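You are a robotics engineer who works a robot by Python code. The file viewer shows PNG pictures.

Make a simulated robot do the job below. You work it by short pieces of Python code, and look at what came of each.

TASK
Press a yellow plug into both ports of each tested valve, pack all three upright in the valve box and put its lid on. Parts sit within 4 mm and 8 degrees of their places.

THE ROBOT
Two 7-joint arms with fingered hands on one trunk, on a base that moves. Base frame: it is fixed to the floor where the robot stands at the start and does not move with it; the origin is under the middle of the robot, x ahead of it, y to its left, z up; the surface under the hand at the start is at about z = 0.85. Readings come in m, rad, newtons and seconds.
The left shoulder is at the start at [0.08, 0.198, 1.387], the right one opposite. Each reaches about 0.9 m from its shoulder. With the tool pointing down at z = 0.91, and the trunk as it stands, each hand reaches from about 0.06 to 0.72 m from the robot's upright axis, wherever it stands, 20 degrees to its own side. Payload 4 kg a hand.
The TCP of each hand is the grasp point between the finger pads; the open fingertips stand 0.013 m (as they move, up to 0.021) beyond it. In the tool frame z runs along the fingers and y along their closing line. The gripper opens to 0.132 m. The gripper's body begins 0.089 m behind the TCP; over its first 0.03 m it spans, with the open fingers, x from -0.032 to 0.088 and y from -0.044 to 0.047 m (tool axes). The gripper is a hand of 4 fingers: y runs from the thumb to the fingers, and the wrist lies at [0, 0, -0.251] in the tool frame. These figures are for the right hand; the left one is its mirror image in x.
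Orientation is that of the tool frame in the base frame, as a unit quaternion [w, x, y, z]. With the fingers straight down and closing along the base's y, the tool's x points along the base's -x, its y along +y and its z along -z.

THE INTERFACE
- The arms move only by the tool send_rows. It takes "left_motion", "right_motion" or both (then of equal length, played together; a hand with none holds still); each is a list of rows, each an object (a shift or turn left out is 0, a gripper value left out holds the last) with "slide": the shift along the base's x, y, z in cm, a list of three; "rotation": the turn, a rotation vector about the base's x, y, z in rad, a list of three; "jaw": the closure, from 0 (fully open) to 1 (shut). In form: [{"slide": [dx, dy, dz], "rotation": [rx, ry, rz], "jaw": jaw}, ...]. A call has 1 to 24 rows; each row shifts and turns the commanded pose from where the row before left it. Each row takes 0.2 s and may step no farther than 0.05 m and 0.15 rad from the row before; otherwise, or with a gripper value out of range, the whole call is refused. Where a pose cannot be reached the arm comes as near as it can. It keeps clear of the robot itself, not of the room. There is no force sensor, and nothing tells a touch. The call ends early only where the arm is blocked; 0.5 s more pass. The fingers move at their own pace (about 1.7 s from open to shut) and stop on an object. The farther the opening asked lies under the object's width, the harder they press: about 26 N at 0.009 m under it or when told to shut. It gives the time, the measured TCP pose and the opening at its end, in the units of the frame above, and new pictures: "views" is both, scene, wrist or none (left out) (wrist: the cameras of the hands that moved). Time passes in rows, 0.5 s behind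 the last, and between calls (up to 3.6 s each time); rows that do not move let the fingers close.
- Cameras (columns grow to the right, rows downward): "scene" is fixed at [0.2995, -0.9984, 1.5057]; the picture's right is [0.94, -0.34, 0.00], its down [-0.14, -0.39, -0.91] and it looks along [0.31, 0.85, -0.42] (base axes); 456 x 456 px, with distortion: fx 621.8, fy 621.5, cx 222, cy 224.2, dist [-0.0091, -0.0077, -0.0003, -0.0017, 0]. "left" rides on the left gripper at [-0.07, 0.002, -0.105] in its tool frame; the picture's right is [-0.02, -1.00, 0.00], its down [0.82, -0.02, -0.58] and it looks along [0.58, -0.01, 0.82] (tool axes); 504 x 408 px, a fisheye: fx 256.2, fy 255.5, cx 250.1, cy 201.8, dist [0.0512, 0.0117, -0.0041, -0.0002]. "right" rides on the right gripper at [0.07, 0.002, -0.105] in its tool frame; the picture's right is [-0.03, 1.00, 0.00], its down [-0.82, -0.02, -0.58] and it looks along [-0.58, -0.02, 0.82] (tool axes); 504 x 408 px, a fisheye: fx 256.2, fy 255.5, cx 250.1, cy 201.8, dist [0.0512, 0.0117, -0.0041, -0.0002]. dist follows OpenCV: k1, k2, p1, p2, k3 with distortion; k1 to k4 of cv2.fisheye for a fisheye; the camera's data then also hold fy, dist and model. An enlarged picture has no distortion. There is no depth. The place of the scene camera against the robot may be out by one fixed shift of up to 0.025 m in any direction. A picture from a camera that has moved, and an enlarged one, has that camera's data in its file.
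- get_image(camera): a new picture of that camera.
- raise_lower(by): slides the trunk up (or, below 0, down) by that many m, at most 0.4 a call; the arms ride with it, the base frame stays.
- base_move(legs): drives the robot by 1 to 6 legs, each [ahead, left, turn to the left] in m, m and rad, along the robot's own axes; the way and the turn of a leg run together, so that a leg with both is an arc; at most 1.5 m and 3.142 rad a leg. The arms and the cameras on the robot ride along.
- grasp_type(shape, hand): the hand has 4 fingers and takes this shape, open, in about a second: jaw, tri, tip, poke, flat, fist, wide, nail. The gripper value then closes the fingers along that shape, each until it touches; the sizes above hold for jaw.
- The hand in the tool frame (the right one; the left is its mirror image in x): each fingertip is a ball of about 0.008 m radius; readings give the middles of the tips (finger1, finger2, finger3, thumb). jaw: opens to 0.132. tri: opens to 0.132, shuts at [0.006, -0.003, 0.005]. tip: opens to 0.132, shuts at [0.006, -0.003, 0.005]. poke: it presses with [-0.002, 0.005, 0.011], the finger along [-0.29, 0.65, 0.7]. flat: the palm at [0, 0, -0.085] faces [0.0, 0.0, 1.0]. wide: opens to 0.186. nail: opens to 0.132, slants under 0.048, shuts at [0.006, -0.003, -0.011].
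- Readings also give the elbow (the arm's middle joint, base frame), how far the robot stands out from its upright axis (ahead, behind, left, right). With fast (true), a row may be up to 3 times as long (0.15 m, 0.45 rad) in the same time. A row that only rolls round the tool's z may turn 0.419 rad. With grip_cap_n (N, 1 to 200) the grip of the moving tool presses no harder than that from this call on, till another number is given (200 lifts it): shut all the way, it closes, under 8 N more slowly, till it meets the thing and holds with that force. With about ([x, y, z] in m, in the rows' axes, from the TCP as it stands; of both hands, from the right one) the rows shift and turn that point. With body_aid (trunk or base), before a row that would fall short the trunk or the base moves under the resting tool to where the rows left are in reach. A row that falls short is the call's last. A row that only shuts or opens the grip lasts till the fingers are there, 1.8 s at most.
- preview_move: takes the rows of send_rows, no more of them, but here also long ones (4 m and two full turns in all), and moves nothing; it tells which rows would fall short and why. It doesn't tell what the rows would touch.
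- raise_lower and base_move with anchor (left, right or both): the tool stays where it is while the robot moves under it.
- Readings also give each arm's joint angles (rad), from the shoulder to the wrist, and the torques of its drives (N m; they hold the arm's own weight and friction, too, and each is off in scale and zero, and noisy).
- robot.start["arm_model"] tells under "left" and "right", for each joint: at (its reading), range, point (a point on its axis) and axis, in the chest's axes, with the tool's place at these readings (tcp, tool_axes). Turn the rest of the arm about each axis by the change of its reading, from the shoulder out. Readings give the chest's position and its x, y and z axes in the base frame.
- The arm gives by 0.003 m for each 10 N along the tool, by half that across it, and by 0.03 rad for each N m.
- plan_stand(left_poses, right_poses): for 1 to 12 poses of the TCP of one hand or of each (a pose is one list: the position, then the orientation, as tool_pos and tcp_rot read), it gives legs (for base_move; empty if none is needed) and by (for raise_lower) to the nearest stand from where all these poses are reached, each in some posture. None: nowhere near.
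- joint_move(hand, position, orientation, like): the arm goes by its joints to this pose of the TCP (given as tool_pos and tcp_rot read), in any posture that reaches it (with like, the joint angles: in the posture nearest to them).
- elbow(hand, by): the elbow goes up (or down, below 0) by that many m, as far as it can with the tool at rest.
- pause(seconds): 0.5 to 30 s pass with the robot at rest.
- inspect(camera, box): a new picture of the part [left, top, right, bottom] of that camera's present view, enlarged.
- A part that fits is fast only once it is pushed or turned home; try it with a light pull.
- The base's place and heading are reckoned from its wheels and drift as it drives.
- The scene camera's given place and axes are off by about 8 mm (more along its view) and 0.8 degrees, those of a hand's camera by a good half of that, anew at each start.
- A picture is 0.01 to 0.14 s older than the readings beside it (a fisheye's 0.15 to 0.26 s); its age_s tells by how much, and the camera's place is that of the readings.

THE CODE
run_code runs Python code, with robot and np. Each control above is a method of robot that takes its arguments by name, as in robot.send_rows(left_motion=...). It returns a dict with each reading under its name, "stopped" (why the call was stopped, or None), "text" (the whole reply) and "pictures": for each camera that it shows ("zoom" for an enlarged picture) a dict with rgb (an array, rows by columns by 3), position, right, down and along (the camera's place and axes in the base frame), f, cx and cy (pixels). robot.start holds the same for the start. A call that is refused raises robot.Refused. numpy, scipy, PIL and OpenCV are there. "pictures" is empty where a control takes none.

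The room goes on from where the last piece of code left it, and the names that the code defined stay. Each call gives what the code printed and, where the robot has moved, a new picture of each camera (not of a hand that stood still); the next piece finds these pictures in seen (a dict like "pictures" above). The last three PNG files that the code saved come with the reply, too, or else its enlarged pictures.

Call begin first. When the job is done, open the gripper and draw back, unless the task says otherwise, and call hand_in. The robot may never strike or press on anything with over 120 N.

Request:
begin()

```text
The code runs in /workdir/runs/start0.
t: 0.0
left_tool_pos: [0.4326, 0.42, 0.9865]
left_tcp_rot: [0.0, 0.0, 1.0, 0.0]
left_opening: 0.1319
left_shape: jaw
left_fingertips: [[-0.0183, 0.0743, 0.0053], [0.018, 0.0735, 0.0045], [0.0184, -0.0742, 0.0045], [-0.0178, -0.0741, 0.0046]]
left_joint angles: [0.562, -0.262, 1.251, 0.951, 0.998, -2.519, 2.007]
left_joint torques: [-0.65, 7.11, 13.49, 7.9, -0.03, -0.1, -0.01]
left_elbow: [0.1788, 0.2587, 1.1627]
right_tool_pos: [0.6348, -0.0439, 1.0637]
right_tcp_rot: [-0.001, 0.0, 1.0, 0.0]
right_opening: 0.1319
right_shape: jaw
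right_fingertips: [[0.0178, 0.0735, 0.0051], [-0.0179, 0.0734, 0.0055], [-0.0185, -0.0741, 0.0048], [0.0185, -0.0736, 0.0049]]
right_joint angles: [-0.269, 1.019, -0.246, 1.292, 1.834, 2.873, 0.532]
right_joint torques: [0.76, 17.34, 16.61, 4.54, -0.13, 0.04, 0.17]
right_elbow: [0.3541, -0.1212, 1.2054]
trunk travel left (down, up): [-0.797, 0.043]
robot x, y, heading: [0.004, 0.0026, 0.005]
stands out: [0.695, 0.275, 0.503, 0.28]
chest position: [0.0043, 0.0015, 1.3872]
chest axes: [[1.0, 0.0, -0.0028], [0.0, 1.0, -0.001], [0.0028, 0.001, 1.0]]
at 0 s; pictures: scene, right, left
```

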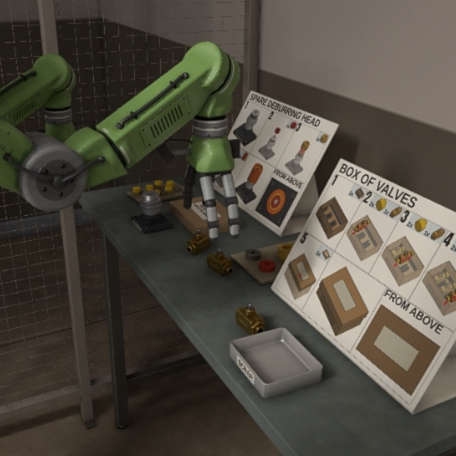

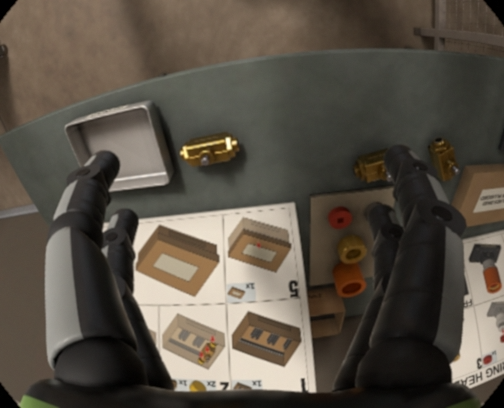

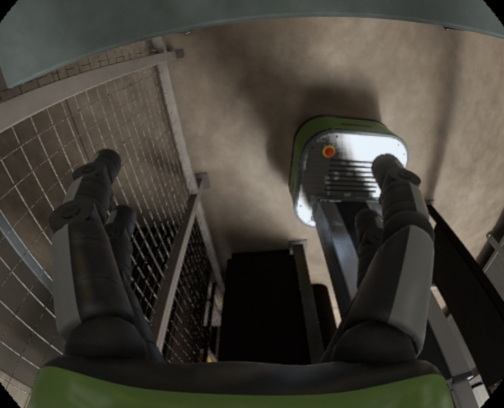

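```python
from PIL import Image
import cv2
print(robot.start.keys())
for k,v in robot.start['pictures'].items():
    print(k,{a:b for a,b in v.items() if a!='rgb'})
r=robot.inspect(camera='scene',box=[270,150,456,420]); print(r['text'])
Image.fromarray(r['pictures']['zoom']['rgb']).save('a.png')
r=robot.inspect(camera='scene',box=[110,150,290,330])
Image.fromarray(r['pictures']['zoom']['rgb']).save('b.png')
r=robot.inspect(camera='scene',box=[210,80,350,240])
Image.fromarray(r['pictures']['zoom']['rgb']).save('c.png')
print({a:b for a,b in r['pictures']['zoom'].items() if a!='rgb'})
```

```text
dict_keys(['stopped', 'text', 't', 'left_tool_pos', 'left_tcp_rot', 'left_opening', 'left_shape', 'left_fingertips', 'left_joint angles', 'left_joint torques', 'left_elbow', 'right_tool_pos', 'right_tcp_rot', 'right_opening', 'right_shape', 'right_fingertips', 'right_joint angles', 'right_joint torques', 'right_elbow', 'trunk travel left (down, up)', 'robot x, y, heading', 'stands out', 'chest position', 'chest axes', 'pictures', 'arm_model'])
scene {'position': array([ 0.2995, -0.9984,  1.5057]), 'right': array([ 0.9388, -0.3444,  0.    ]), 'down': array([-0.1439, -0.3923, -0.9085]), 'along': array([ 0.3129,  0.8529, -0.4178]), 'f': 621.8, 'cx': 222.0, 'cy': 224.2, 'fy': 621.5, 'dist': array([-0.0091, -0.0077, -0.0003, -0.0017,  0.    ]), 'model': 'radial', 'age_s': 0.076}
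right {'position': array([ 0.5644, -0.0426,  1.1695]), 'right': array([ 2.630e-02,  9.997e-01, -9.000e-04]), 'down': array([ 0.8163, -0.0209,  0.5772]), 'along': array([ 0.577 , -0.0159, -0.8166]), 'f': 256.2, 'cx': 250.1, 'cy': 201.8, 'fy': 255.5, 'dist': array([ 0.0512,  0.0117, -0.0041, -0.0002]), 'model': 'fisheye', 'age_s': 0.24}
left {'position': array([0.5036, 0.4215, 1.0906]), 'right': array([ 2.480e-02, -9.997e-01, -7.000e-04]), 'down': array([-0.8167, -0.0207,  0.5767]), 'along': array([-0.5765, -0.0137, -0.817 ]), 'f': 256.2, 'cx': 250.1, 'cy': 201.8, 'fy': 255.5, 'dist': array([ 0.0512,  0.0117, -0.0041, -0.0002]), 'model': 'fisheye', 'age_s': 0.175}
1.68 times; it has an f, cx and cy of its own
{'position': array([ 0.2995, -0.9984,  1.5057]), 'right': array([ 0.9388, -0.3444,  0.    ]), 'down': array([-0.1439, -0.3923, -0.9085]), 'along': array([ 0.3129,  0.8529, -0.4178]), 'f': 1768.6, 'cx': 62.5, 'cy': 410.9, 'age_s': 0.076}
at 0 s; pictures: a.png, b.png, c.png
```

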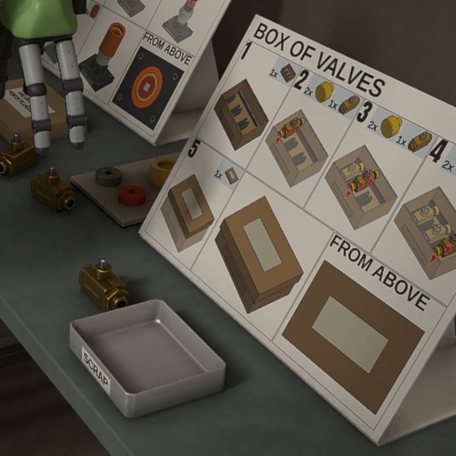

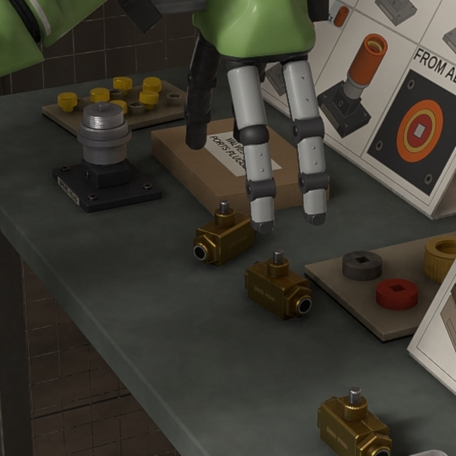

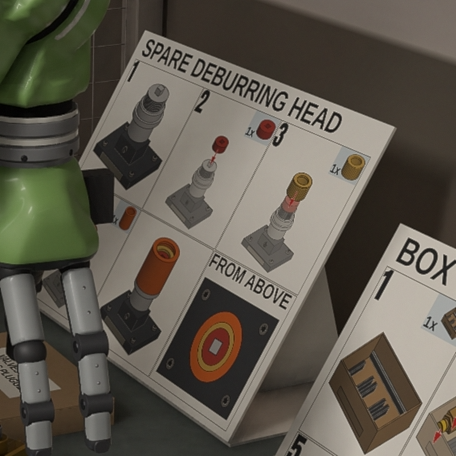

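```python
def zoom(cam,box,name=None,size=None):
    r=robot.inspect(camera=cam,box=box)
    p=r['pictures']['zoom']
    if name:
        im=Image.fromarray(p['rgb'])
        if size: im=im.resize((int(im.width*size),int(im.height*size)),Image.LANCZOS)
        im.save(name)
    return p
zoom('scene',[305,180,395,270],'a.png',2)
zoom('scene',[370,205,456,320],'b.png',2)
zoom('right',[290,180,420,350],'c.png',2)
```

```text
at 0 s; pictures: a.png, b.png, c.png
```

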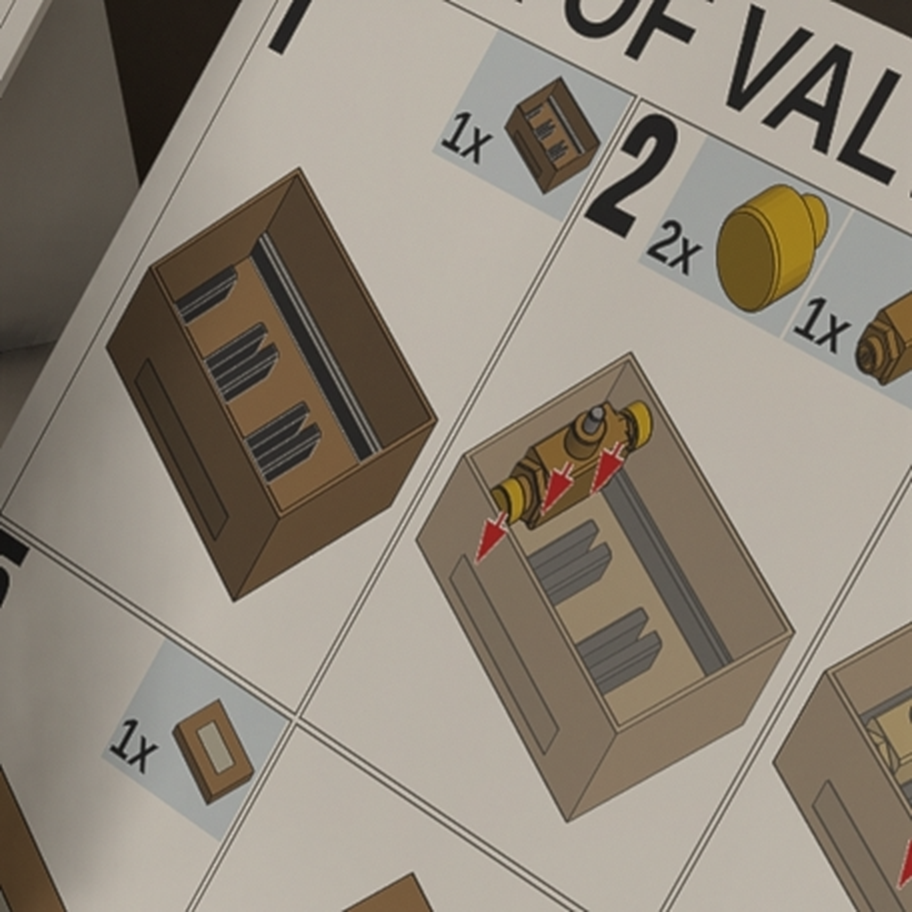

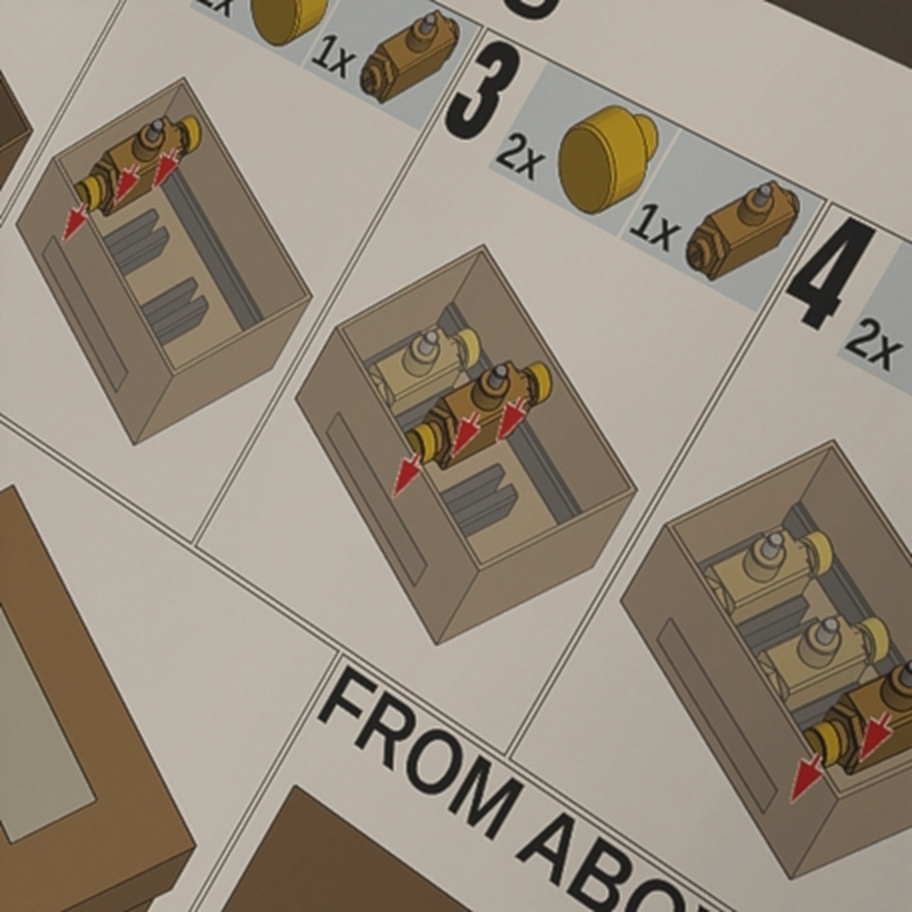

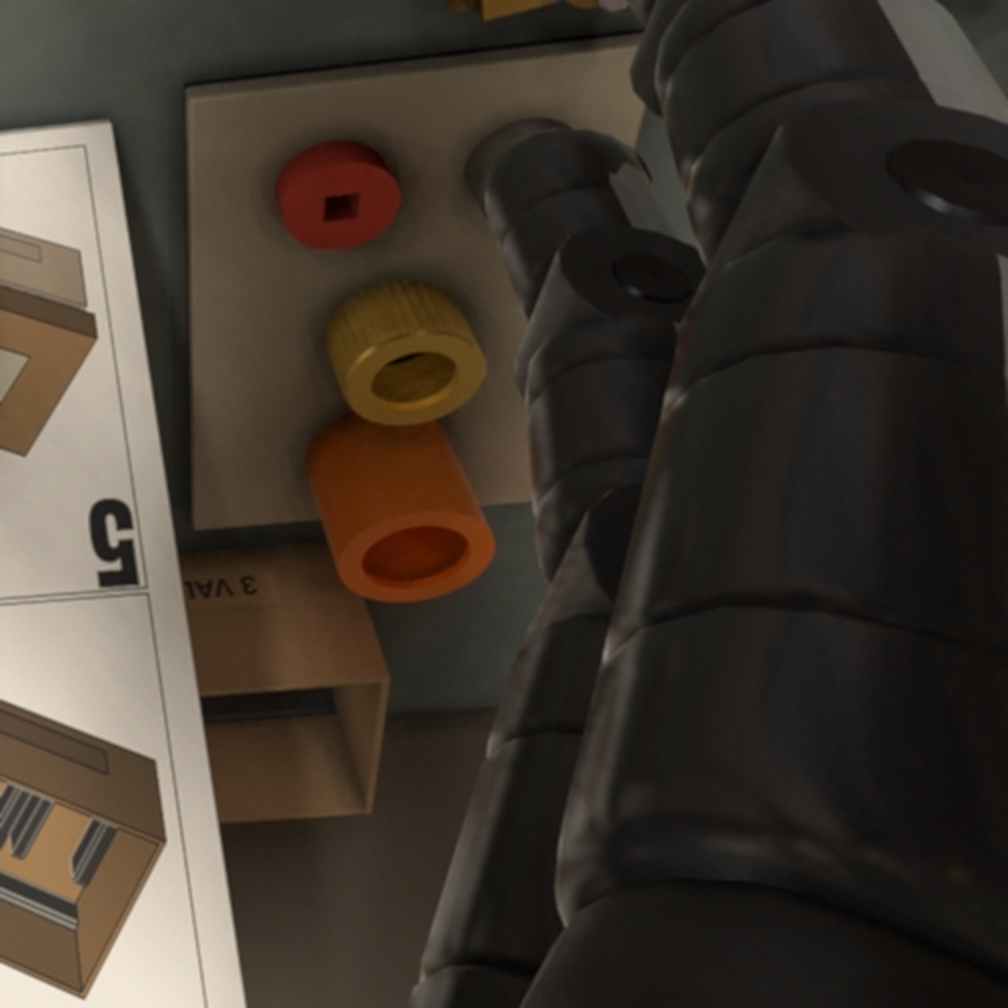

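```python
from scipy.spatial.transform import Rotation as Rot
np.set_printoptions(precision=4,suppress=True,linewidth=160)
def q2R(q): return Rot.from_quat([q[1],q[2],q[3],q[0]]).as_matrix()
def R2q(R):
    q=Rot.from_matrix(R).as_quat(); return [float(q[3]),float(q[0]),float(q[1]),float(q[2])]
def ray(p,u,v):
    fx=p['f']; fy=p.get('fy',fx)
    K=np.array([[fx,0,p['cx']],[0,fy,p['cy']],[0,0,1.]])
    m=p.get('model')
    pt=np.array([[[u,v]]],float)
    if m=='fisheye':
        xd=(u-p['cx'])/fx; yd=(v-p['cy'])/fy; td=np.hypot(xd,yd); th=td; k=p['dist']
        for i in range(20):
            f_=th*(1+k[0]*th**2+k[1]*th**4+k[2]*th**6+k[3]*th**8)-td
            th-=f_/(1+3*k[0]*th**2+5*k[1]*th**4+7*k[2]*th**6+9*k[3]*th**8)
        s=np.sin(th)/max(td,1e-9); c=np.array([xd*s,yd*s,np.cos(th)])
    elif m=='radial':
        x,y=cv2.undistortPoints(pt,K,np.array(p['dist']))[0,0]; c=np.array([x,y,1])
    else:
        c=np.array([(u-p['cx'])/fx,(v-p['cy'])/fy,1])
    d=c[0]*np.array(p['right'])+c[1]*np.array(p['down'])+c[2]*np.array(p['along'])
    return np.array(p['position']),d/np.linalg.norm(d)
def onz(p,u,v,z):
    o,d=ray(p,u,v); return o+d*(z-o[2])/d[2]
def proj(p,X):
    X=np.atleast_2d(np.array(X,float))-p['position']
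    c=np.stack([X@p['right'],X@p['down'],X@p['along']],1)
    fx=p['f']; fy=p.get('fy',fx); m=p.get('model')
    if m=='fisheye':
        r=np.hypot(c[:,0],c[:,1]); th=np.arctan2(r,c[:,2]); k=p['dist']
        td=th*(1+k[0]*th**2+k[1]*th**4+k[2]*th**6+k[3]*th**8); s=td/np.maximum(r,1e-12)
        out=np.stack([c[:,0]*s*fx+p['cx'],c[:,1]*s*fy+p['cy']],1)
    elif m=='radial':
        K=np.array([[fx,0,p['cx']],[0,fy,p['cy']],[0,0,1.]])
        out=cv2.projectPoints(c,np.zeros(3),np.zeros(3),K,np.array(p['dist']))[0][:,0]
    else:
        out=np.stack([c[:,0]/c[:,2]*fx+p['cx'],c[:,1]/c[:,2]*fy+p['cy']],1)
    return out if len(out)>1 else out[0]
def tri(obs):
    A=np.zeros((3,3)); b=np.zeros(3); rs=[ray(*o) for o in obs]
    for o,d in rs:
        M=np.eye(3)-np.outer(d,d); A+=M; b+=M@o
    X=np.linalg.solve(A,b)
    return X,[float(np.linalg.norm(np.cross(X-o,d))) for o,d in rs]
S0=robot.start['pictures']['scene']; R0=robot.start['pictures']['right']
print('valve A stem',tri([(S0,249,305),(R0,205,160)]))
for n,uv in dict(vA=(250,322),vB=(220,265),vC=(198,244),plugs=(153,190),lid=(195,212),fix=(150,222),scrap=(277,368),edge1=(120,250),edge2=(280,445),board=(274,291),board_r=(412,413),b2=(277,240)).items():
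    print(n,onz(S0,*uv,0.86))
for n,uv in dict(vA=(210,150),vB=(375,167),vC=(443,160),boxfl=(336,286),board=(295,203),orange=(348,280),edge=(250,58)).items():
    print(n,onz(R0,*uv,0.86))
print(robot.start['arm_model'])
```

```text
valve A stem (array([ 0.6884, -0.0989,  0.8956]), [0.006420220460980323, 0.006420220460980393])
vA [ 0.6824 -0.1054  0.86  ]
vB [0.7058 0.1217 0.86  ]
vC [0.6928 0.2355 0.86  ]
plugs [0.6799 0.6038 0.86  ]
lid [0.7434 0.4151 0.86  ]
fix [0.6184 0.3942 0.86  ]
scrap [ 0.6724 -0.2466  0.86  ]
edge1 [0.5164 0.2676 0.86  ]
edge2 [ 0.6041 -0.4052  0.86  ]
board [ 0.7705 -0.019   0.86  ]
board_r [ 0.8173 -0.415   0.86  ]
b2 [0.8741 0.1914 0.86  ]
vA [ 0.6981 -0.0992  0.86  ]
vB [0.726  0.1333 0.86  ]
vC [0.7108 0.2542 0.86  ]
boxfl [1.0046 0.1259 0.86  ]
board [0.787  0.0185 0.86  ]
orange [0.9865 0.1483 0.86  ]
edge [ 0.5835 -0.0435  0.86  ]
{'left': {'at': [0.56147, -0.26267, 1.25175, 0.95086, 0.99833, -2.51781, 2.00695], 'range': [[-1.8675, 1.8675], [-1.15192, 2.16421], [-0.45379, 1.65806], [0.03491, 2.56563], [-2.86234, 2.86234], [-2.86234, 2.86234], [-3.00197, 3.00197]], 'point': [[0.0758, 0.196, 0.1006], [0.0761, 0.1961, 0.0006], [0.0397, 0.1731, -0.1618], [0.1754, 0.2584, -0.2235], [0.2635, 0.3138, -0.2215], [0.427, 0.4167, -0.1461], [0.4274, 0.4169, -0.2161]], 'axis': [[-0.0028, -0.001, 1.0], [0.5325, -0.8465, 0.0006], [0.5325, -0.8465, 0.0006], [0.5325, -0.8465, 0.0006], [-0.7884, -0.4962, -0.3635], [-0.3688, -0.7858, 0.4965], [-0.005, -0.0023, 1.0]], 'slides': [False, False, False, False, False, False, False], 'tcp': [0.4283, 0.4173, -0.3975], 'tool_axes': [[-1.0, 0.0006, -0.005], [0.0005, 1.0, 0.0023], [0.005, 0.0023, -1.0]]}, 'right': {'at': [-0.2693, 1.01962, -0.24662, 1.29242, 1.83399, 2.87334, 0.53267], 'range': [[-1.8675, 1.8675],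 [-1.15192, 2.16421], [-0.45379, 1.65806], [0.03491, 2.56563], [-2.86234, 2.86234], [-2.86234, 2.86234], [-3.00197, 3.00197]], 'point': [[0.0758, -0.1991, 0.1002], [0.0761, -0.199, 0.0001], [0.2143, -0.1608, -0.0874], [0.3524, -0.1227, -0.182], [0.4517, -0.0953, -0.1671], [0.6275, -0.0468, -0.0681], [0.6278, -0.0467, -0.1381]], 'axis': [[0.0028, 0.001, -1.0], [0.2661, -0.964, -0.0003], [0.2661, -0.964, -0.0003], [0.2661, -0.964, -0.0003], [0.8472, 0.2337, 0.4771], [0.7483, 0.4404, -0.4961], [0.0047, 0.0013, -1.0]], 'slides': [False, False, False, False, False, False, False], 'tcp': [0.6287, -0.0464, -0.3195], 'tool_axes': [[-1.0, 0.0, -0.0047], [0.0, 1.0, 0.0013], [0.0047, 0.0013, -1.0]]}}
at 0 s; pictures: none, as the robot has not moved
```

```python
ST=dict(robot.start)
def upd(r):
    for k,v in r.items():
        if k not in('pictures',): ST[k]=v
    if r.get('stopped'): print('STOPPED:',r['stopped'])
    return r
def pos(h): return np.array(ST[h+'_tool_pos'])
def rot(h): return q2R(ST[h+'_tcp_rot'])
RD=np.diag([-1.,1,-1])
def Rz(a): return Rot.from_euler('z',a,degrees=True).as_matrix()
def Ry(a): return Rot.from_euler('y',a,degrees=True).as_matrix()
def Rx(a): return Rot.from_euler('x',a,degrees=True).as_matrix()
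def mkrows(h,p=None,R=None,jaw=None,step=0.04,rstep=0.13,n=None,p0=None,R0=None,rv=None):
    p0=pos(h) if p0 is None else p0; R0=rot(h) if R0 is None else R0
    d=np.zeros(3) if p is None else np.array(p,float)-p0
    if rv is None: rv=np.zeros(3) if R is None else Rot.from_matrix(R@R0.T).as_rotvec()
    rv=np.array(rv,float)
    if n is None: n=int(max(1,np.ceil(np.linalg.norm(d)/step),np.ceil(np.linalg.norm(rv)/rstep)))
    row={'slide':[float(x) for x in d/n*100],'rotation':[float(x) for x in rv/n]}
    if jaw is not None: row['jaw']=float(jaw)
    return [dict(row) for i in range(n)]
def send(h,rows,**kw):
    for i in range(0,len(rows),24):
        r=upd(robot.send_rows(**{h+'_motion':rows[i:i+24]},**kw))
        if r.get('stopped'): print(r['text'][:600]); break
    return r
def go(h,p=None,R=None,jaw=None,step=0.04,rstep=0.13,rv=None,quiet=False,**kw):
    r=send(h,mkrows(h,p,R,jaw,step,rstep,rv=rv),**kw)
    if not quiet: st(h,p,R)
    return r
def st(h,p=None,R=None):
    s=f"{h} pos {pos(h)} open {ST[h+'_opening']:.4f} J {np.round(ST[h+'_joint angles'],2)}"
    if p is not None: s+=f" perr {np.round((pos(h)-p)*1000,1)}"
    if R is not None: s+=f" rerr {np.round(np.degrees(Rot.from_matrix(rot(h)@R.T).as_rotvec()),2)}"
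    print(s)
def prev(h,p=None,R=None,rv=None):
    r=robot.preview_move(**{h+'_motion':mkrows(h,p,R,step=0.06,rstep=0.25,rv=rv)}); print(r['text']); return r
def snap(cam,name=None,s=2):
    p=robot.get_image(camera=cam)['pictures'][cam]
    if name:
        im=Image.fromarray(p['rgb']); im.resize((im.width*s,im.height*s),Image.LANCZOS).save(name)
    return p
go('left',[0.45,0.40,1.10],RD)
prev('left',rv=[0,0,np.pi]); prev('left',rv=[0,0,-np.pi])
```

```text
left pos [0.452  0.3997 1.0967] open 0.1319 J [ 0.5  -0.24  1.68  0.62  1.27 -2.84  2.34] perr [ 2.  -0.3 -3.3] rerr [0.11 0.   0.  ]
left hand would fall short: row 3, 4, 5, 6, 7, 8, 9, 10, 11, 12, 13 (row 3: joint 3, 6, 7 at its end (1 is at the shoulder); short by 0.002 m and 0.122 rad; no clear posture reaches the last pose from here; it does with the base -0.071 m ahead and 0.071 to the left; it does with the tool turned by [0.262, 0.0, 0.0] rad about the base axes; with body_aid the robot looks for a place from which the rows are in reach)
left fingertips at the last pose, as now bent (base frame): [[0.432, 0.324, 1.096], [0.468, 0.324, 1.096], [0.468, 0.472, 1.096], [0.432, 0.472, 1.096]]
left hand would fall short: row 13 (row 13: joint 3, 6 at its end (1 is at the shoulder); short by 0.003 m and 0.122 rad; no clear posture reaches the last pose from here; it does with the base -0.071 m ahead and 0.071 to the left; it does with the tool turned by [0.262, 0.0, 0.0] rad about the base axes; with body_aid the robot looks for a place from which the rows are in reach)
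left fingertips at the last pose, as now bent (base frame): [[0.432, 0.324, 1.096], [0.468, 0.324, 1.096], [0.468, 0.472, 1.096], [0.432, 0.472, 1.096]]
at 1 s; pictures: scene, left
```

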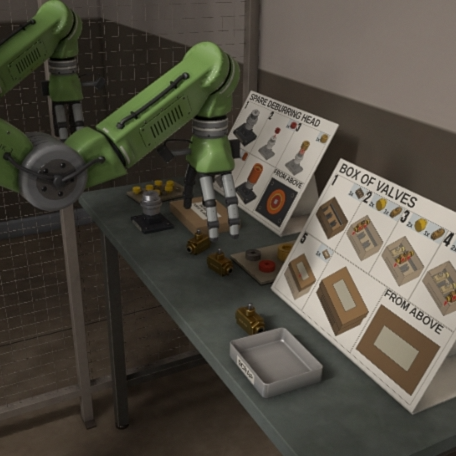

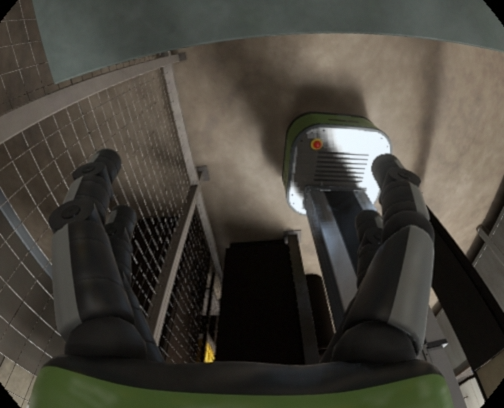

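```python
AM=robot.start['arm_model']
from scipy.optimize import least_squares
def fk_chest(h,q,pts=False):
    m=AM[h]; R=np.eye(3); t=np.zeros(3); P=[]
    for i in range(7):
        a=np.array(m['axis'][i]); a=a/np.linalg.norm(a); p=np.array(m['point'][i])
        P.append(R@p+t)
        Ri=Rot.from_rotvec(a*(q[i]-m['at'][i])).as_matrix()
        t=t+R@(p-Ri@p); R=R@Ri
    T=np.array(m['tool_axes']).T
    if pts: return R@np.array(m['tcp'])+t,R@T,np.array(P)
    return R@np.array(m['tcp'])+t,R@T
def chest(): return np.array(ST['chest position']),np.array(ST['chest axes']).T
def fk(h,q,ch=None):
    c,A=chest() if ch is None else ch; p,R=fk_chest(h,q); return c+A@p,A@R
def ik(h,p,R,q0=None,ch=None,marg=0.03,reg=0.002):
    q0=np.array(ST[h+'_joint angles'] if q0 is None else q0,float)
    rg=np.array(AM[h]['range']); lo=rg[:,0]+marg; hi=rg[:,1]-marg
    def f(q):
        pp,RR=fk(h,q,ch); return np.r_[(pp-p),0.25*Rot.from_matrix(RR@R.T).as_rotvec(),reg*(q-q0)*0.1]
    s=least_squares(f,np.clip(q0,lo+1e-4,hi-1e-4),bounds=(lo,hi),max_nfev=80)
    return s.x,float(np.linalg.norm(s.fun[:6]))
print(fk('left',ST['left_joint angles']),pos('left'),ST['chest position'],ST['trunk travel left (down, up)'])
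go('left',[0.50,0.40,1.02],RD)
prev('left',rv=[0,0,np.pi]); prev('left',rv=[0,0,-np.pi])
```

```text
(array([0.4492, 0.3981, 1.0973]), array([[-1.    ,  0.0012,  0.0025],
       [ 0.0013,  1.    ,  0.0025],
       [-0.0025,  0.0025, -1.    ]])) [0.452  0.3997 1.0967] [0.0046, 0.0019, 1.3872] [-0.797, 0.043]
left pos [0.4987 0.4022 1.0227] open 0.1319 J [ 0.45 -0.04  1.27  0.7   1.   -2.52  2.12] perr [-1.3  2.2  2.7] rerr [0.   0.23 0.  ]
left hand would fall short: row 5, 6, 7, 8, 9, 10, 11, 12, 13 (row 5: joint 3, 7 at its end (1 is at the shoulder); short by 0.001 m and 0.07 rad; another posture of the arm reaches the last pose; with body_aid the robot looks for a place from which the rows are in reach)
left fingertips at the last pose, as now bent (base frame): [[0.48, 0.324, 1.019], [0.516, 0.324, 1.019], [0.516, 0.472, 1.019], [0.48, 0.472, 1.019]]
every row is in reach
left fingertips at the last pose, as now bent (base frame): [[0.48, 0.325, 1.019], [0.516, 0.324, 1.019], [0.516, 0.472, 1.019], [0.48, 0.473, 1.019]]
at 2 s; pictures: scene, left
```

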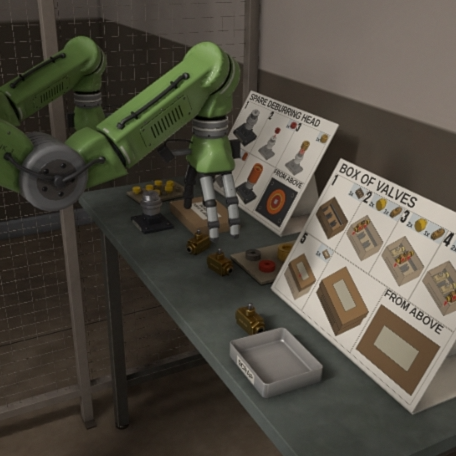

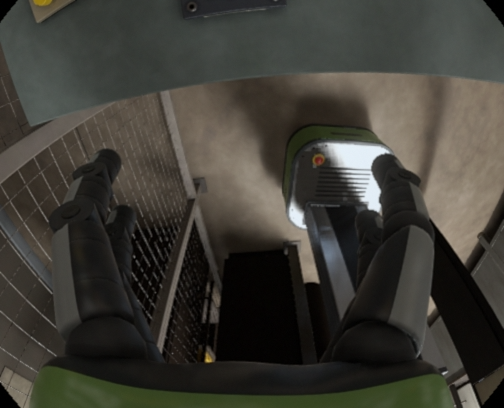

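```python
go('left',rv=[0,0,-np.pi],rstep=0.3)
RF=Rz(180)@RD
go('left',[0.60,0.48,1.05],RF)
L1=snap('left','a.png')
```

```text
left pos [0.4962 0.3978 1.0242] open 0.1319 J [ 0.45 -0.02  1.17  0.84  1.08 -2.62 -0.94]
left pos [0.601  0.4801 1.0503] open 0.1319 J [ 0.5   0.74  0.56  0.53  0.87 -2.33 -1.21] perr [1.  0.1 0.3] rerr [-0.23  0.23 -0.23]
at 7 s; pictures: scene, left, a.png
```

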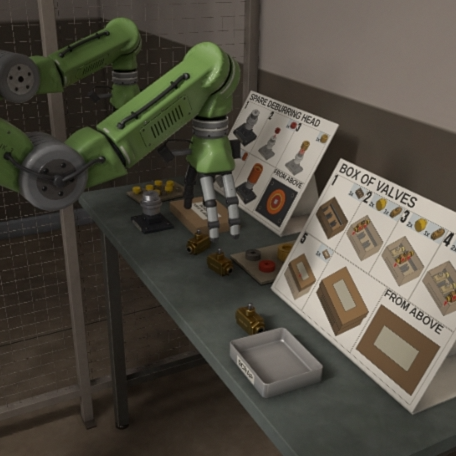

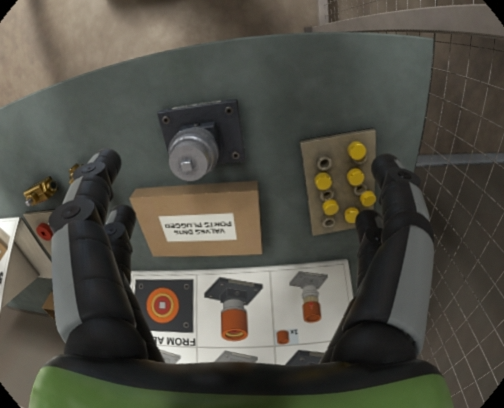

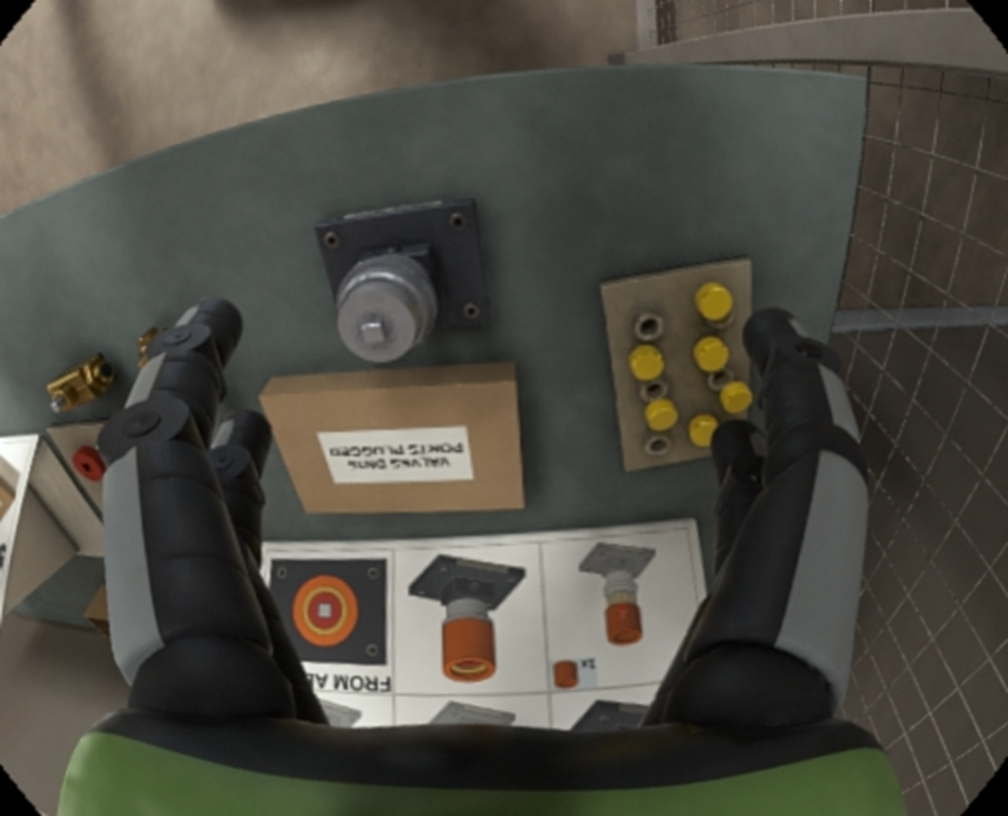

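```python
Z1=zoom('left',[290,120,400,245],'a.png',2)
Z2=zoom('left',[120,150,280,280],'b.png',2)
Z3=zoom('scene',[120,170,190,215],'c.png',2)
for n,uv in dict(p1=(357,150),p2=(355,176),p3=(368,198),p4=(351,215),p5=(323,181),p6=(330,207)).items(): print(n,onz(L1,*uv,0.88))
for uv in [(131,198),(258,190),(262,254),(152,256)]: print(onz(L1,*uv,0.88))
print(onz(L1,434,38,0.85),onz(L1,300,34,0.85),onz(L1,100,74,0.85),onz(L1,417,160,0.85))
```

```text
p1 [0.645  0.6087 0.88  ]
p2 [0.6811 0.6147 0.88  ]
p3 [0.7144 0.6431 0.88  ]
p4 [0.7443 0.6252 0.88  ]
p5 [0.6904 0.5729 0.88  ]
p6 [0.7309 0.5905 0.88  ]
[0.7232 0.316  0.88  ]
[0.7066 0.4909 0.88  ]
[0.8239 0.502  0.88  ]
[0.8391 0.3218 0.88  ]
[0.4954 0.7004 0.85  ] [0.52  0.531 0.85 ] [0.5581 0.292  0.85  ] [0.6646 0.7244 0.85  ]
at 7 s; pictures: a.png, b.png, c.png
```

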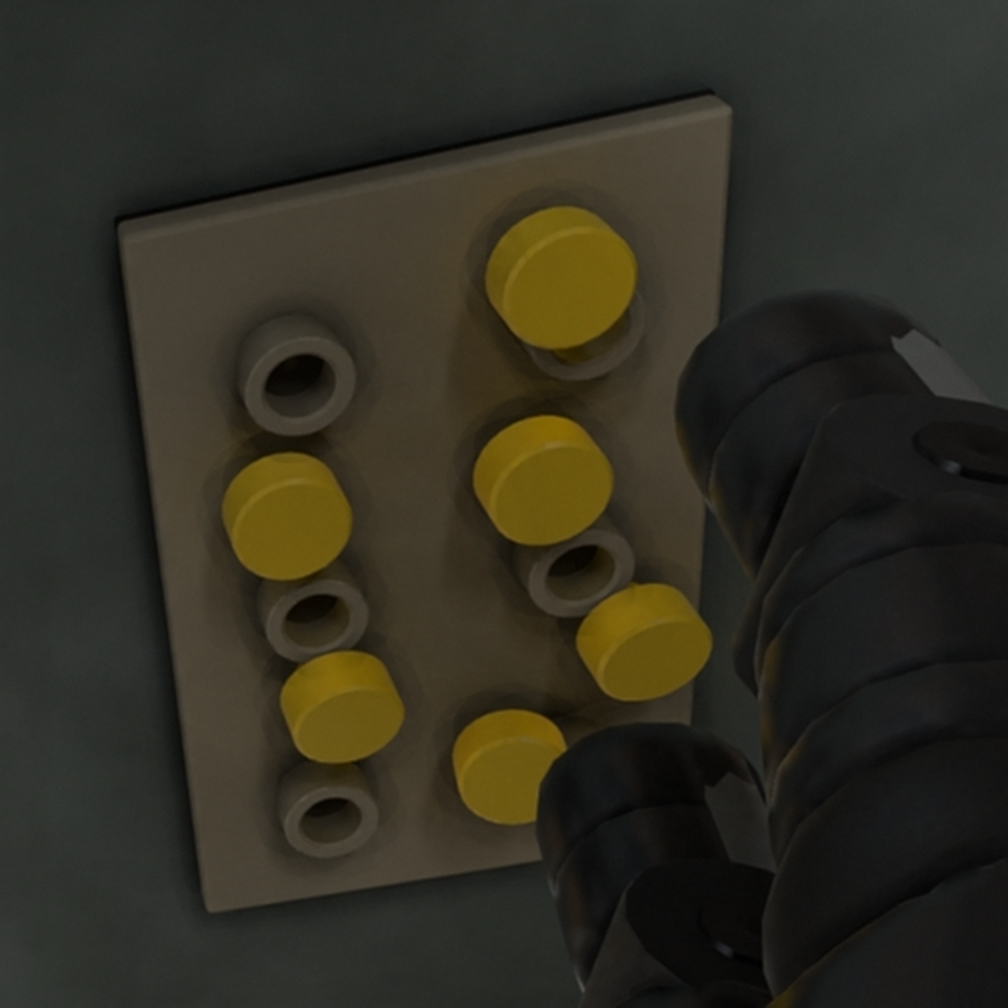

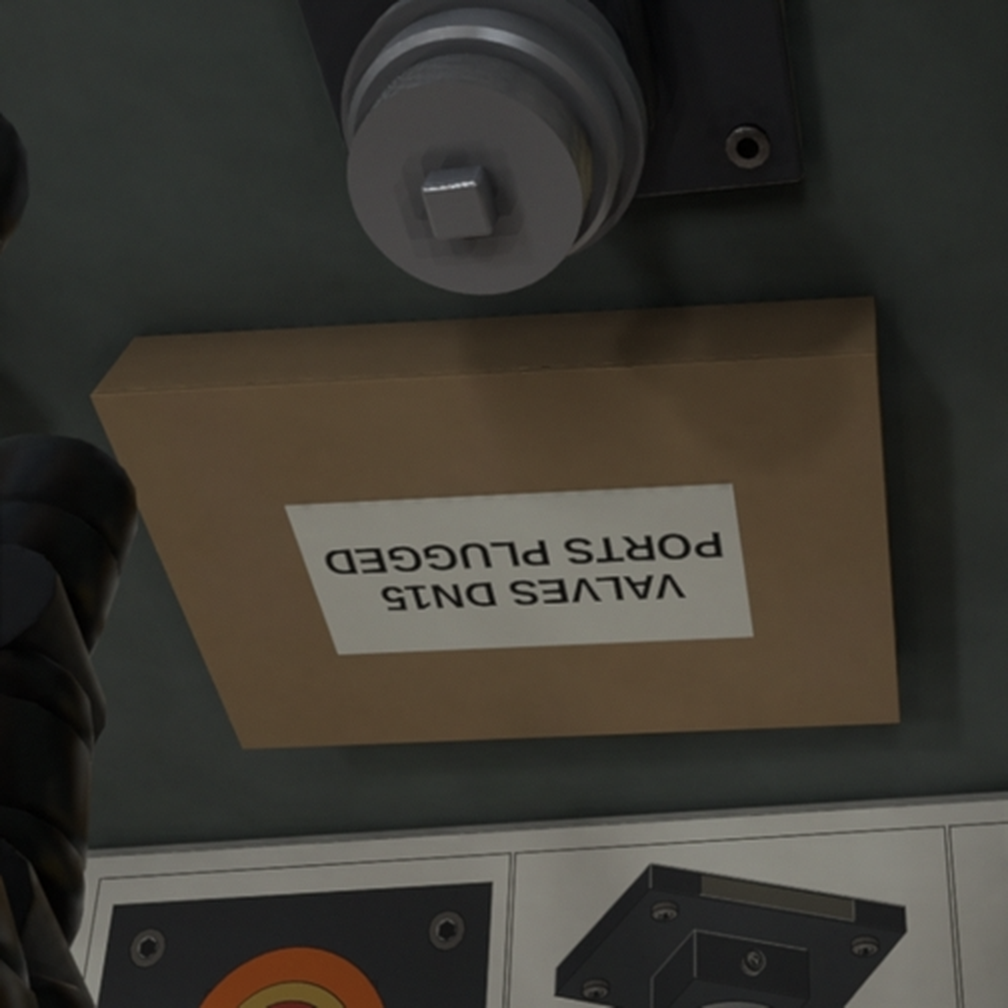

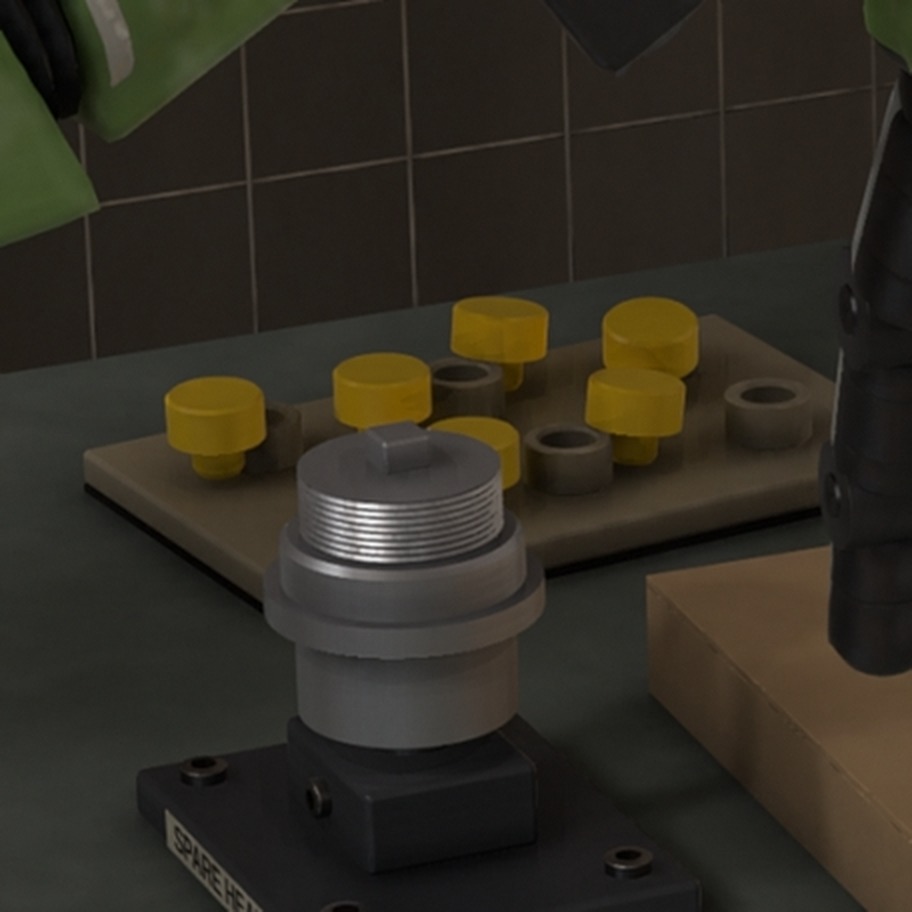

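```python
go('right',[0.66,0.10,1.07],RD)
R1=snap('right','a.png')
Z4=zoom('right',[180,240,320,360],'b.png',2)
Z5=zoom('right',[200,110,380,200],'c.png',2)
```

```text
right pos [0.6592 0.0954 1.0699] open 0.1319 J [-0.47  1.54 -0.24  0.27  2.52  1.91  1.42] perr [-0.8 -4.6 -0.1] rerr [-0.23  0.11 -0.11]
at 9 s; pictures: scene, right, a.png, b.png, c.png
```

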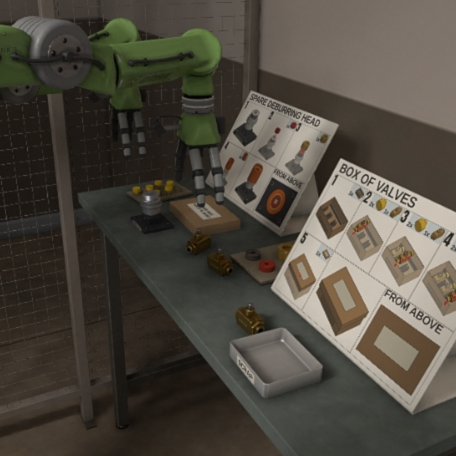

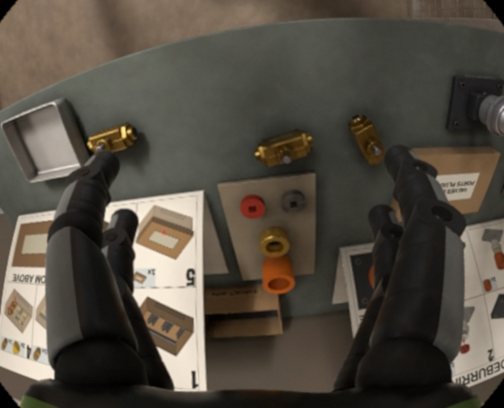

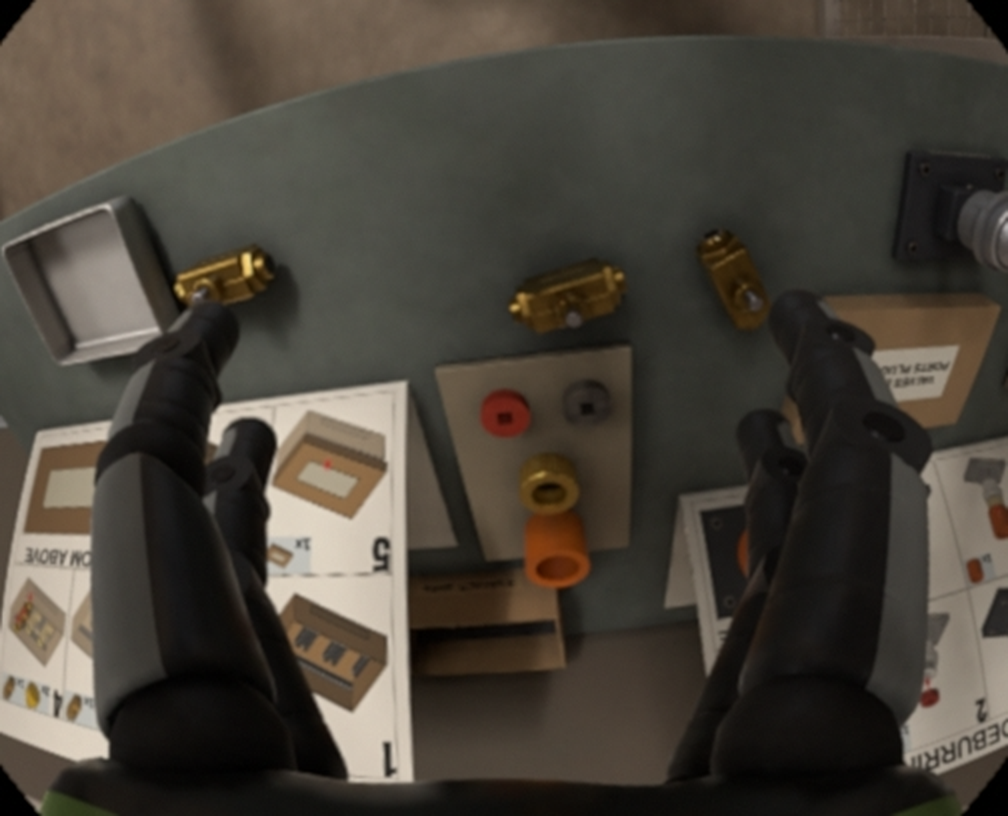

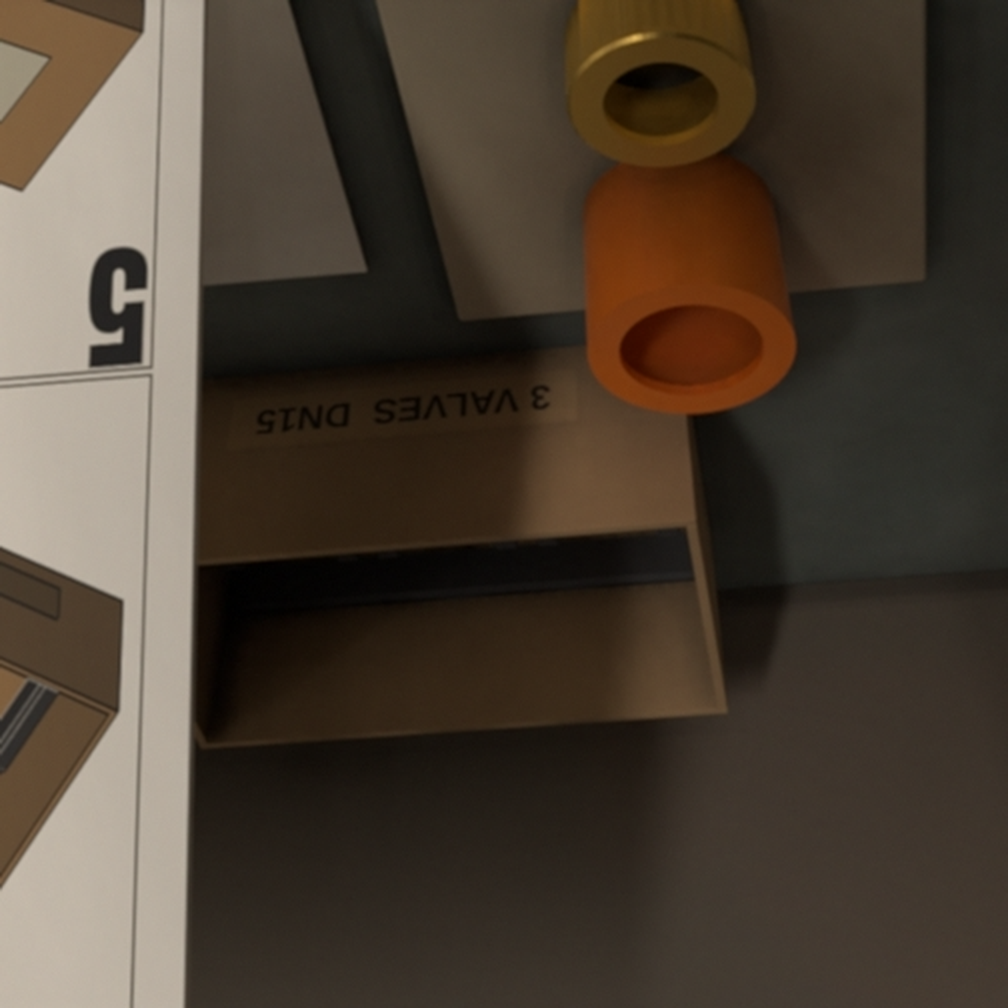

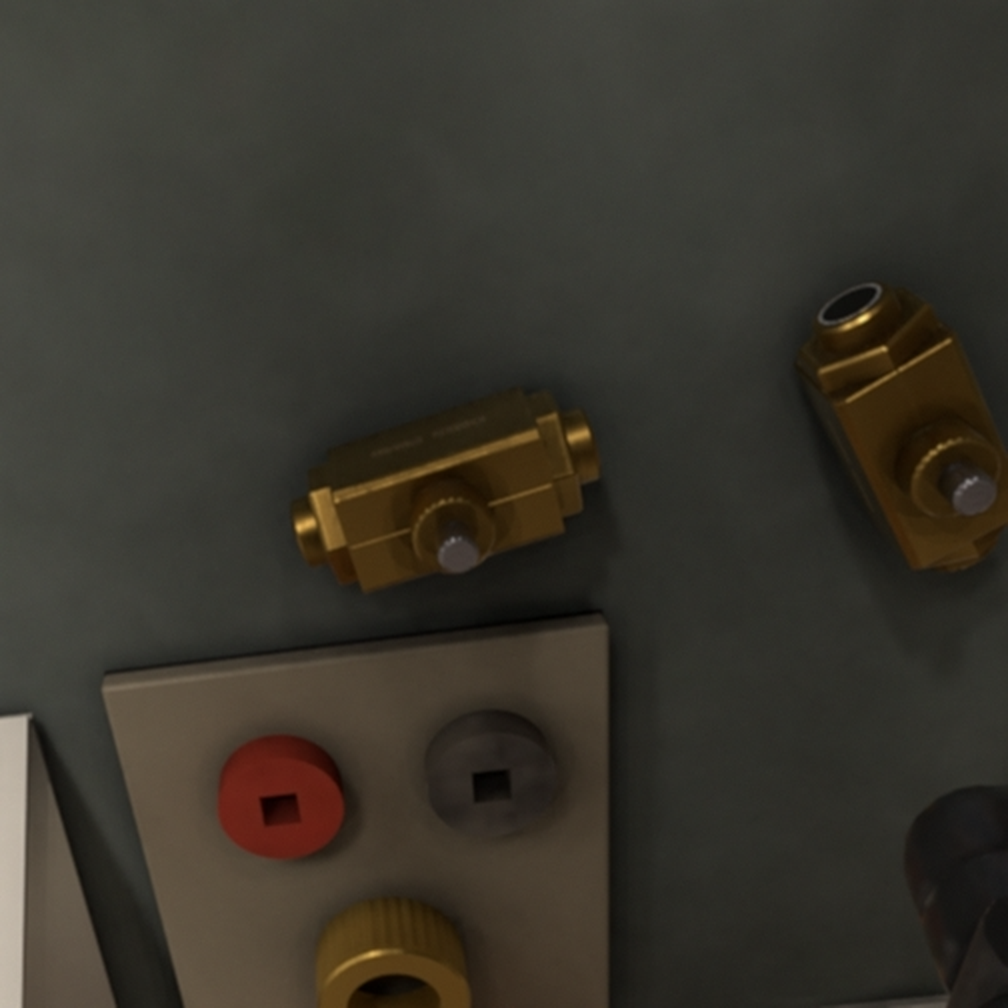

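```python
S1=snap('scene')
def T(name,obs):
    X,e=tri(obs); print(name,X,np.round(np.array(e)*1000,1)); return X
T('box front top left',[(R0,344,314),(Z4,692/2,524/2)])
T('box back top left',[(R0,341,333),(Z4,726/2,712/2)])
T('board1 bottom left',[(R0,295,203),(R1,204,190.5),(S1,271,291)])
T('board1 bottom left',[(R0,295,203),(R1,204,190.5)])
T('tray corner',[(R0,310.5,195.5),(Z5,104/2,682/2)])
T('red hole',[(R0,339,218),(Z5,280/2,809/2)])
T('vA stem',[(R0,205,160),(R1,101,148)])
T('vB stem',[(S1,219.5,249),(Z5,457/2,553/2),(L1,28,202)])
T('vC stem',[(S1,198.5,230),(Z5,972/2,493/2)])
T('lid corner',[(L1,131,198),(R1,410,152)])
for nm,uv in dict(b1tl=(342,159),b2tr=(339,122),b2tl=(251,91),b2br=(277,240)).items(): print(nm,ray(S1,*uv))
for uv in [(726/2,712/2),(692/2,524/2),(203/2,748/2)]:
    print([onz(Z4,*uv,z) for z in (0.91,0.93)])
print('wall base',onz(Z4,720/2,590/2,0.85),onz(Z4,1000/2,570/2,0.85))
print('edge',[onz(R1,*uv,0.85) for uv in [(10,103),(150,52),(330,19),(450,22)]])
```

```text
box front top left [1.04   0.1406 0.9079] [1.2 1.2]
box back top left [1.1307 0.1549 0.914 ] [3.1 3.1]
board1 bottom left [0.7927 0.0207 0.8422] [ 5.8  6.6 12.3]
board1 bottom left [0.7957 0.0207 0.8487] [0.5 0.5]
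tray corner [0.7842 0.044  0.8483] [1.9 1.9]
red hole [0.8241 0.0948 0.8576] [2.7 2.7]
vA stem [ 0.6975 -0.1009  0.892 ] [0.3 0.3]
vB stem [0.7177 0.1363 0.8973] [9.7 5.7 4.4]
vC stem [0.7096 0.2606 0.8852] [7.1 7.1]
lid corner [0.7203 0.3166 0.8804] [2.2 2.2]
b1tl (array([ 0.2995, -0.9984,  1.5057]), array([ 0.4976,  0.8082, -0.3149]))
b2tr (array([ 0.2995, -0.9984,  1.5057]), array([ 0.4982,  0.8271, -0.2602]))
b2tl (array([ 0.2995, -0.9984,  1.5057]), array([ 0.3786,  0.8995, -0.2178]))
b2br (array([ 0.2995, -0.9984,  1.5057]), array([ 0.3907,  0.8091, -0.4391]))
[array([1.1464, 0.1562, 0.91  ]), array([1.1045, 0.1518, 0.93  ])]
[array([1.0341, 0.1403, 0.91  ]), array([1.0007, 0.1371, 0.93  ])]
[array([ 1.1672, -0.0223,  0.91  ]), array([ 1.1238, -0.0134,  0.93  ])]
wall base [1.1789 0.1623 0.85  ] [1.1675 0.2657 0.85  ]
edge [array([ 0.6156, -0.2869,  0.85  ]), array([ 0.5903, -0.026 ,  0.85  ]), array([0.5586, 0.1911, 0.85  ]), array([0.5344, 0.362 , 0.85  ])]
at 9 s; pictures: none, as the robot has not moved
```

```python
go('right',[0.52,-0.15,1.05],RD)
go('left',[0.50,0.40,1.02],RF)
go('left',rv=[0,0,np.pi*0.9],rstep=0.3)
LB1=snap('left','a.png')
print(ST['stands out'])
go('left',[0.40,0.50,0.98],Rz(45)@RD@Ry(20))
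LB2=snap('left','b.png')
print(ST['stands out'])
```

```text
STOPPED: stopped in row 8 (right hand): the arm was blocked; the commanded pose is now the measured one
t: 12.0
left_tool_pos: [0.6023, 0.4819, 1.0499]
left_tcp_rot: [0.002, 1.0, -0.001, 0.0]
left_opening: 0.1319
left_shape: jaw
left_fingertips: [[-0.0183, 0.0743, 0.0053], [0.018, 0.0735, 0.0045], [0.0184, -0.0742, 0.0045], [-0.0178, -0.0741, 0.0046]]
left_joint angles: [0.501, 0.757, 0.405, 0.616, 0.794, -2.222, -1.283]
left_joint torques: [-0.54, 13.66, 13.98, 8.37, 0.08, -0.2, 0.05]
left_elbow: [0.3309, 0.3342, 1.2782]
right_tool_pos: [0.5718, -0.0758, 1.0464]
right_tcp_rot: [0.026, 0.0, 1.0, 0.006]
right_opening: 0.1319
right_shape: jaw
right_fingertips: [[0.0178, 0.0735, 0.0051], [-0.0179, 
right pos [ 0.5718 -0.0758  1.0464] open 0.1319 J [-0.24  0.81 -0.48  1.8   1.82  2.89  0.49] perr [51.8 74.2 -3.6] rerr [ 0.69 -2.98  0.  ]
left pos [0.4973 0.3989 1.0234] open 0.1319 J [ 0.45  0.02  0.93  0.99  1.   -2.52 -1.02] perr [-2.7 -1.1  3.4] rerr [-0.   -0.23 -0.11]
left pos [0.4981 0.3975 1.0201] open 0.1319 J [ 0.45 -0.1   1.36  0.51  0.78 -2.21  1.59]
[0.616, 0.275, 0.485, 0.279]
left pos [0.3992 0.5029 0.9797] open 0.1319 J [ 0.76  0.3   1.04  0.2   0.91 -2.4   2.51] perr [-0.8  2.9 -0.3] rerr [0.12 0.26 0.22]
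[0.616, 0.275, 0.618, 0.277]
at 19 s; pictures: scene, right, left, a.png, b.png
```

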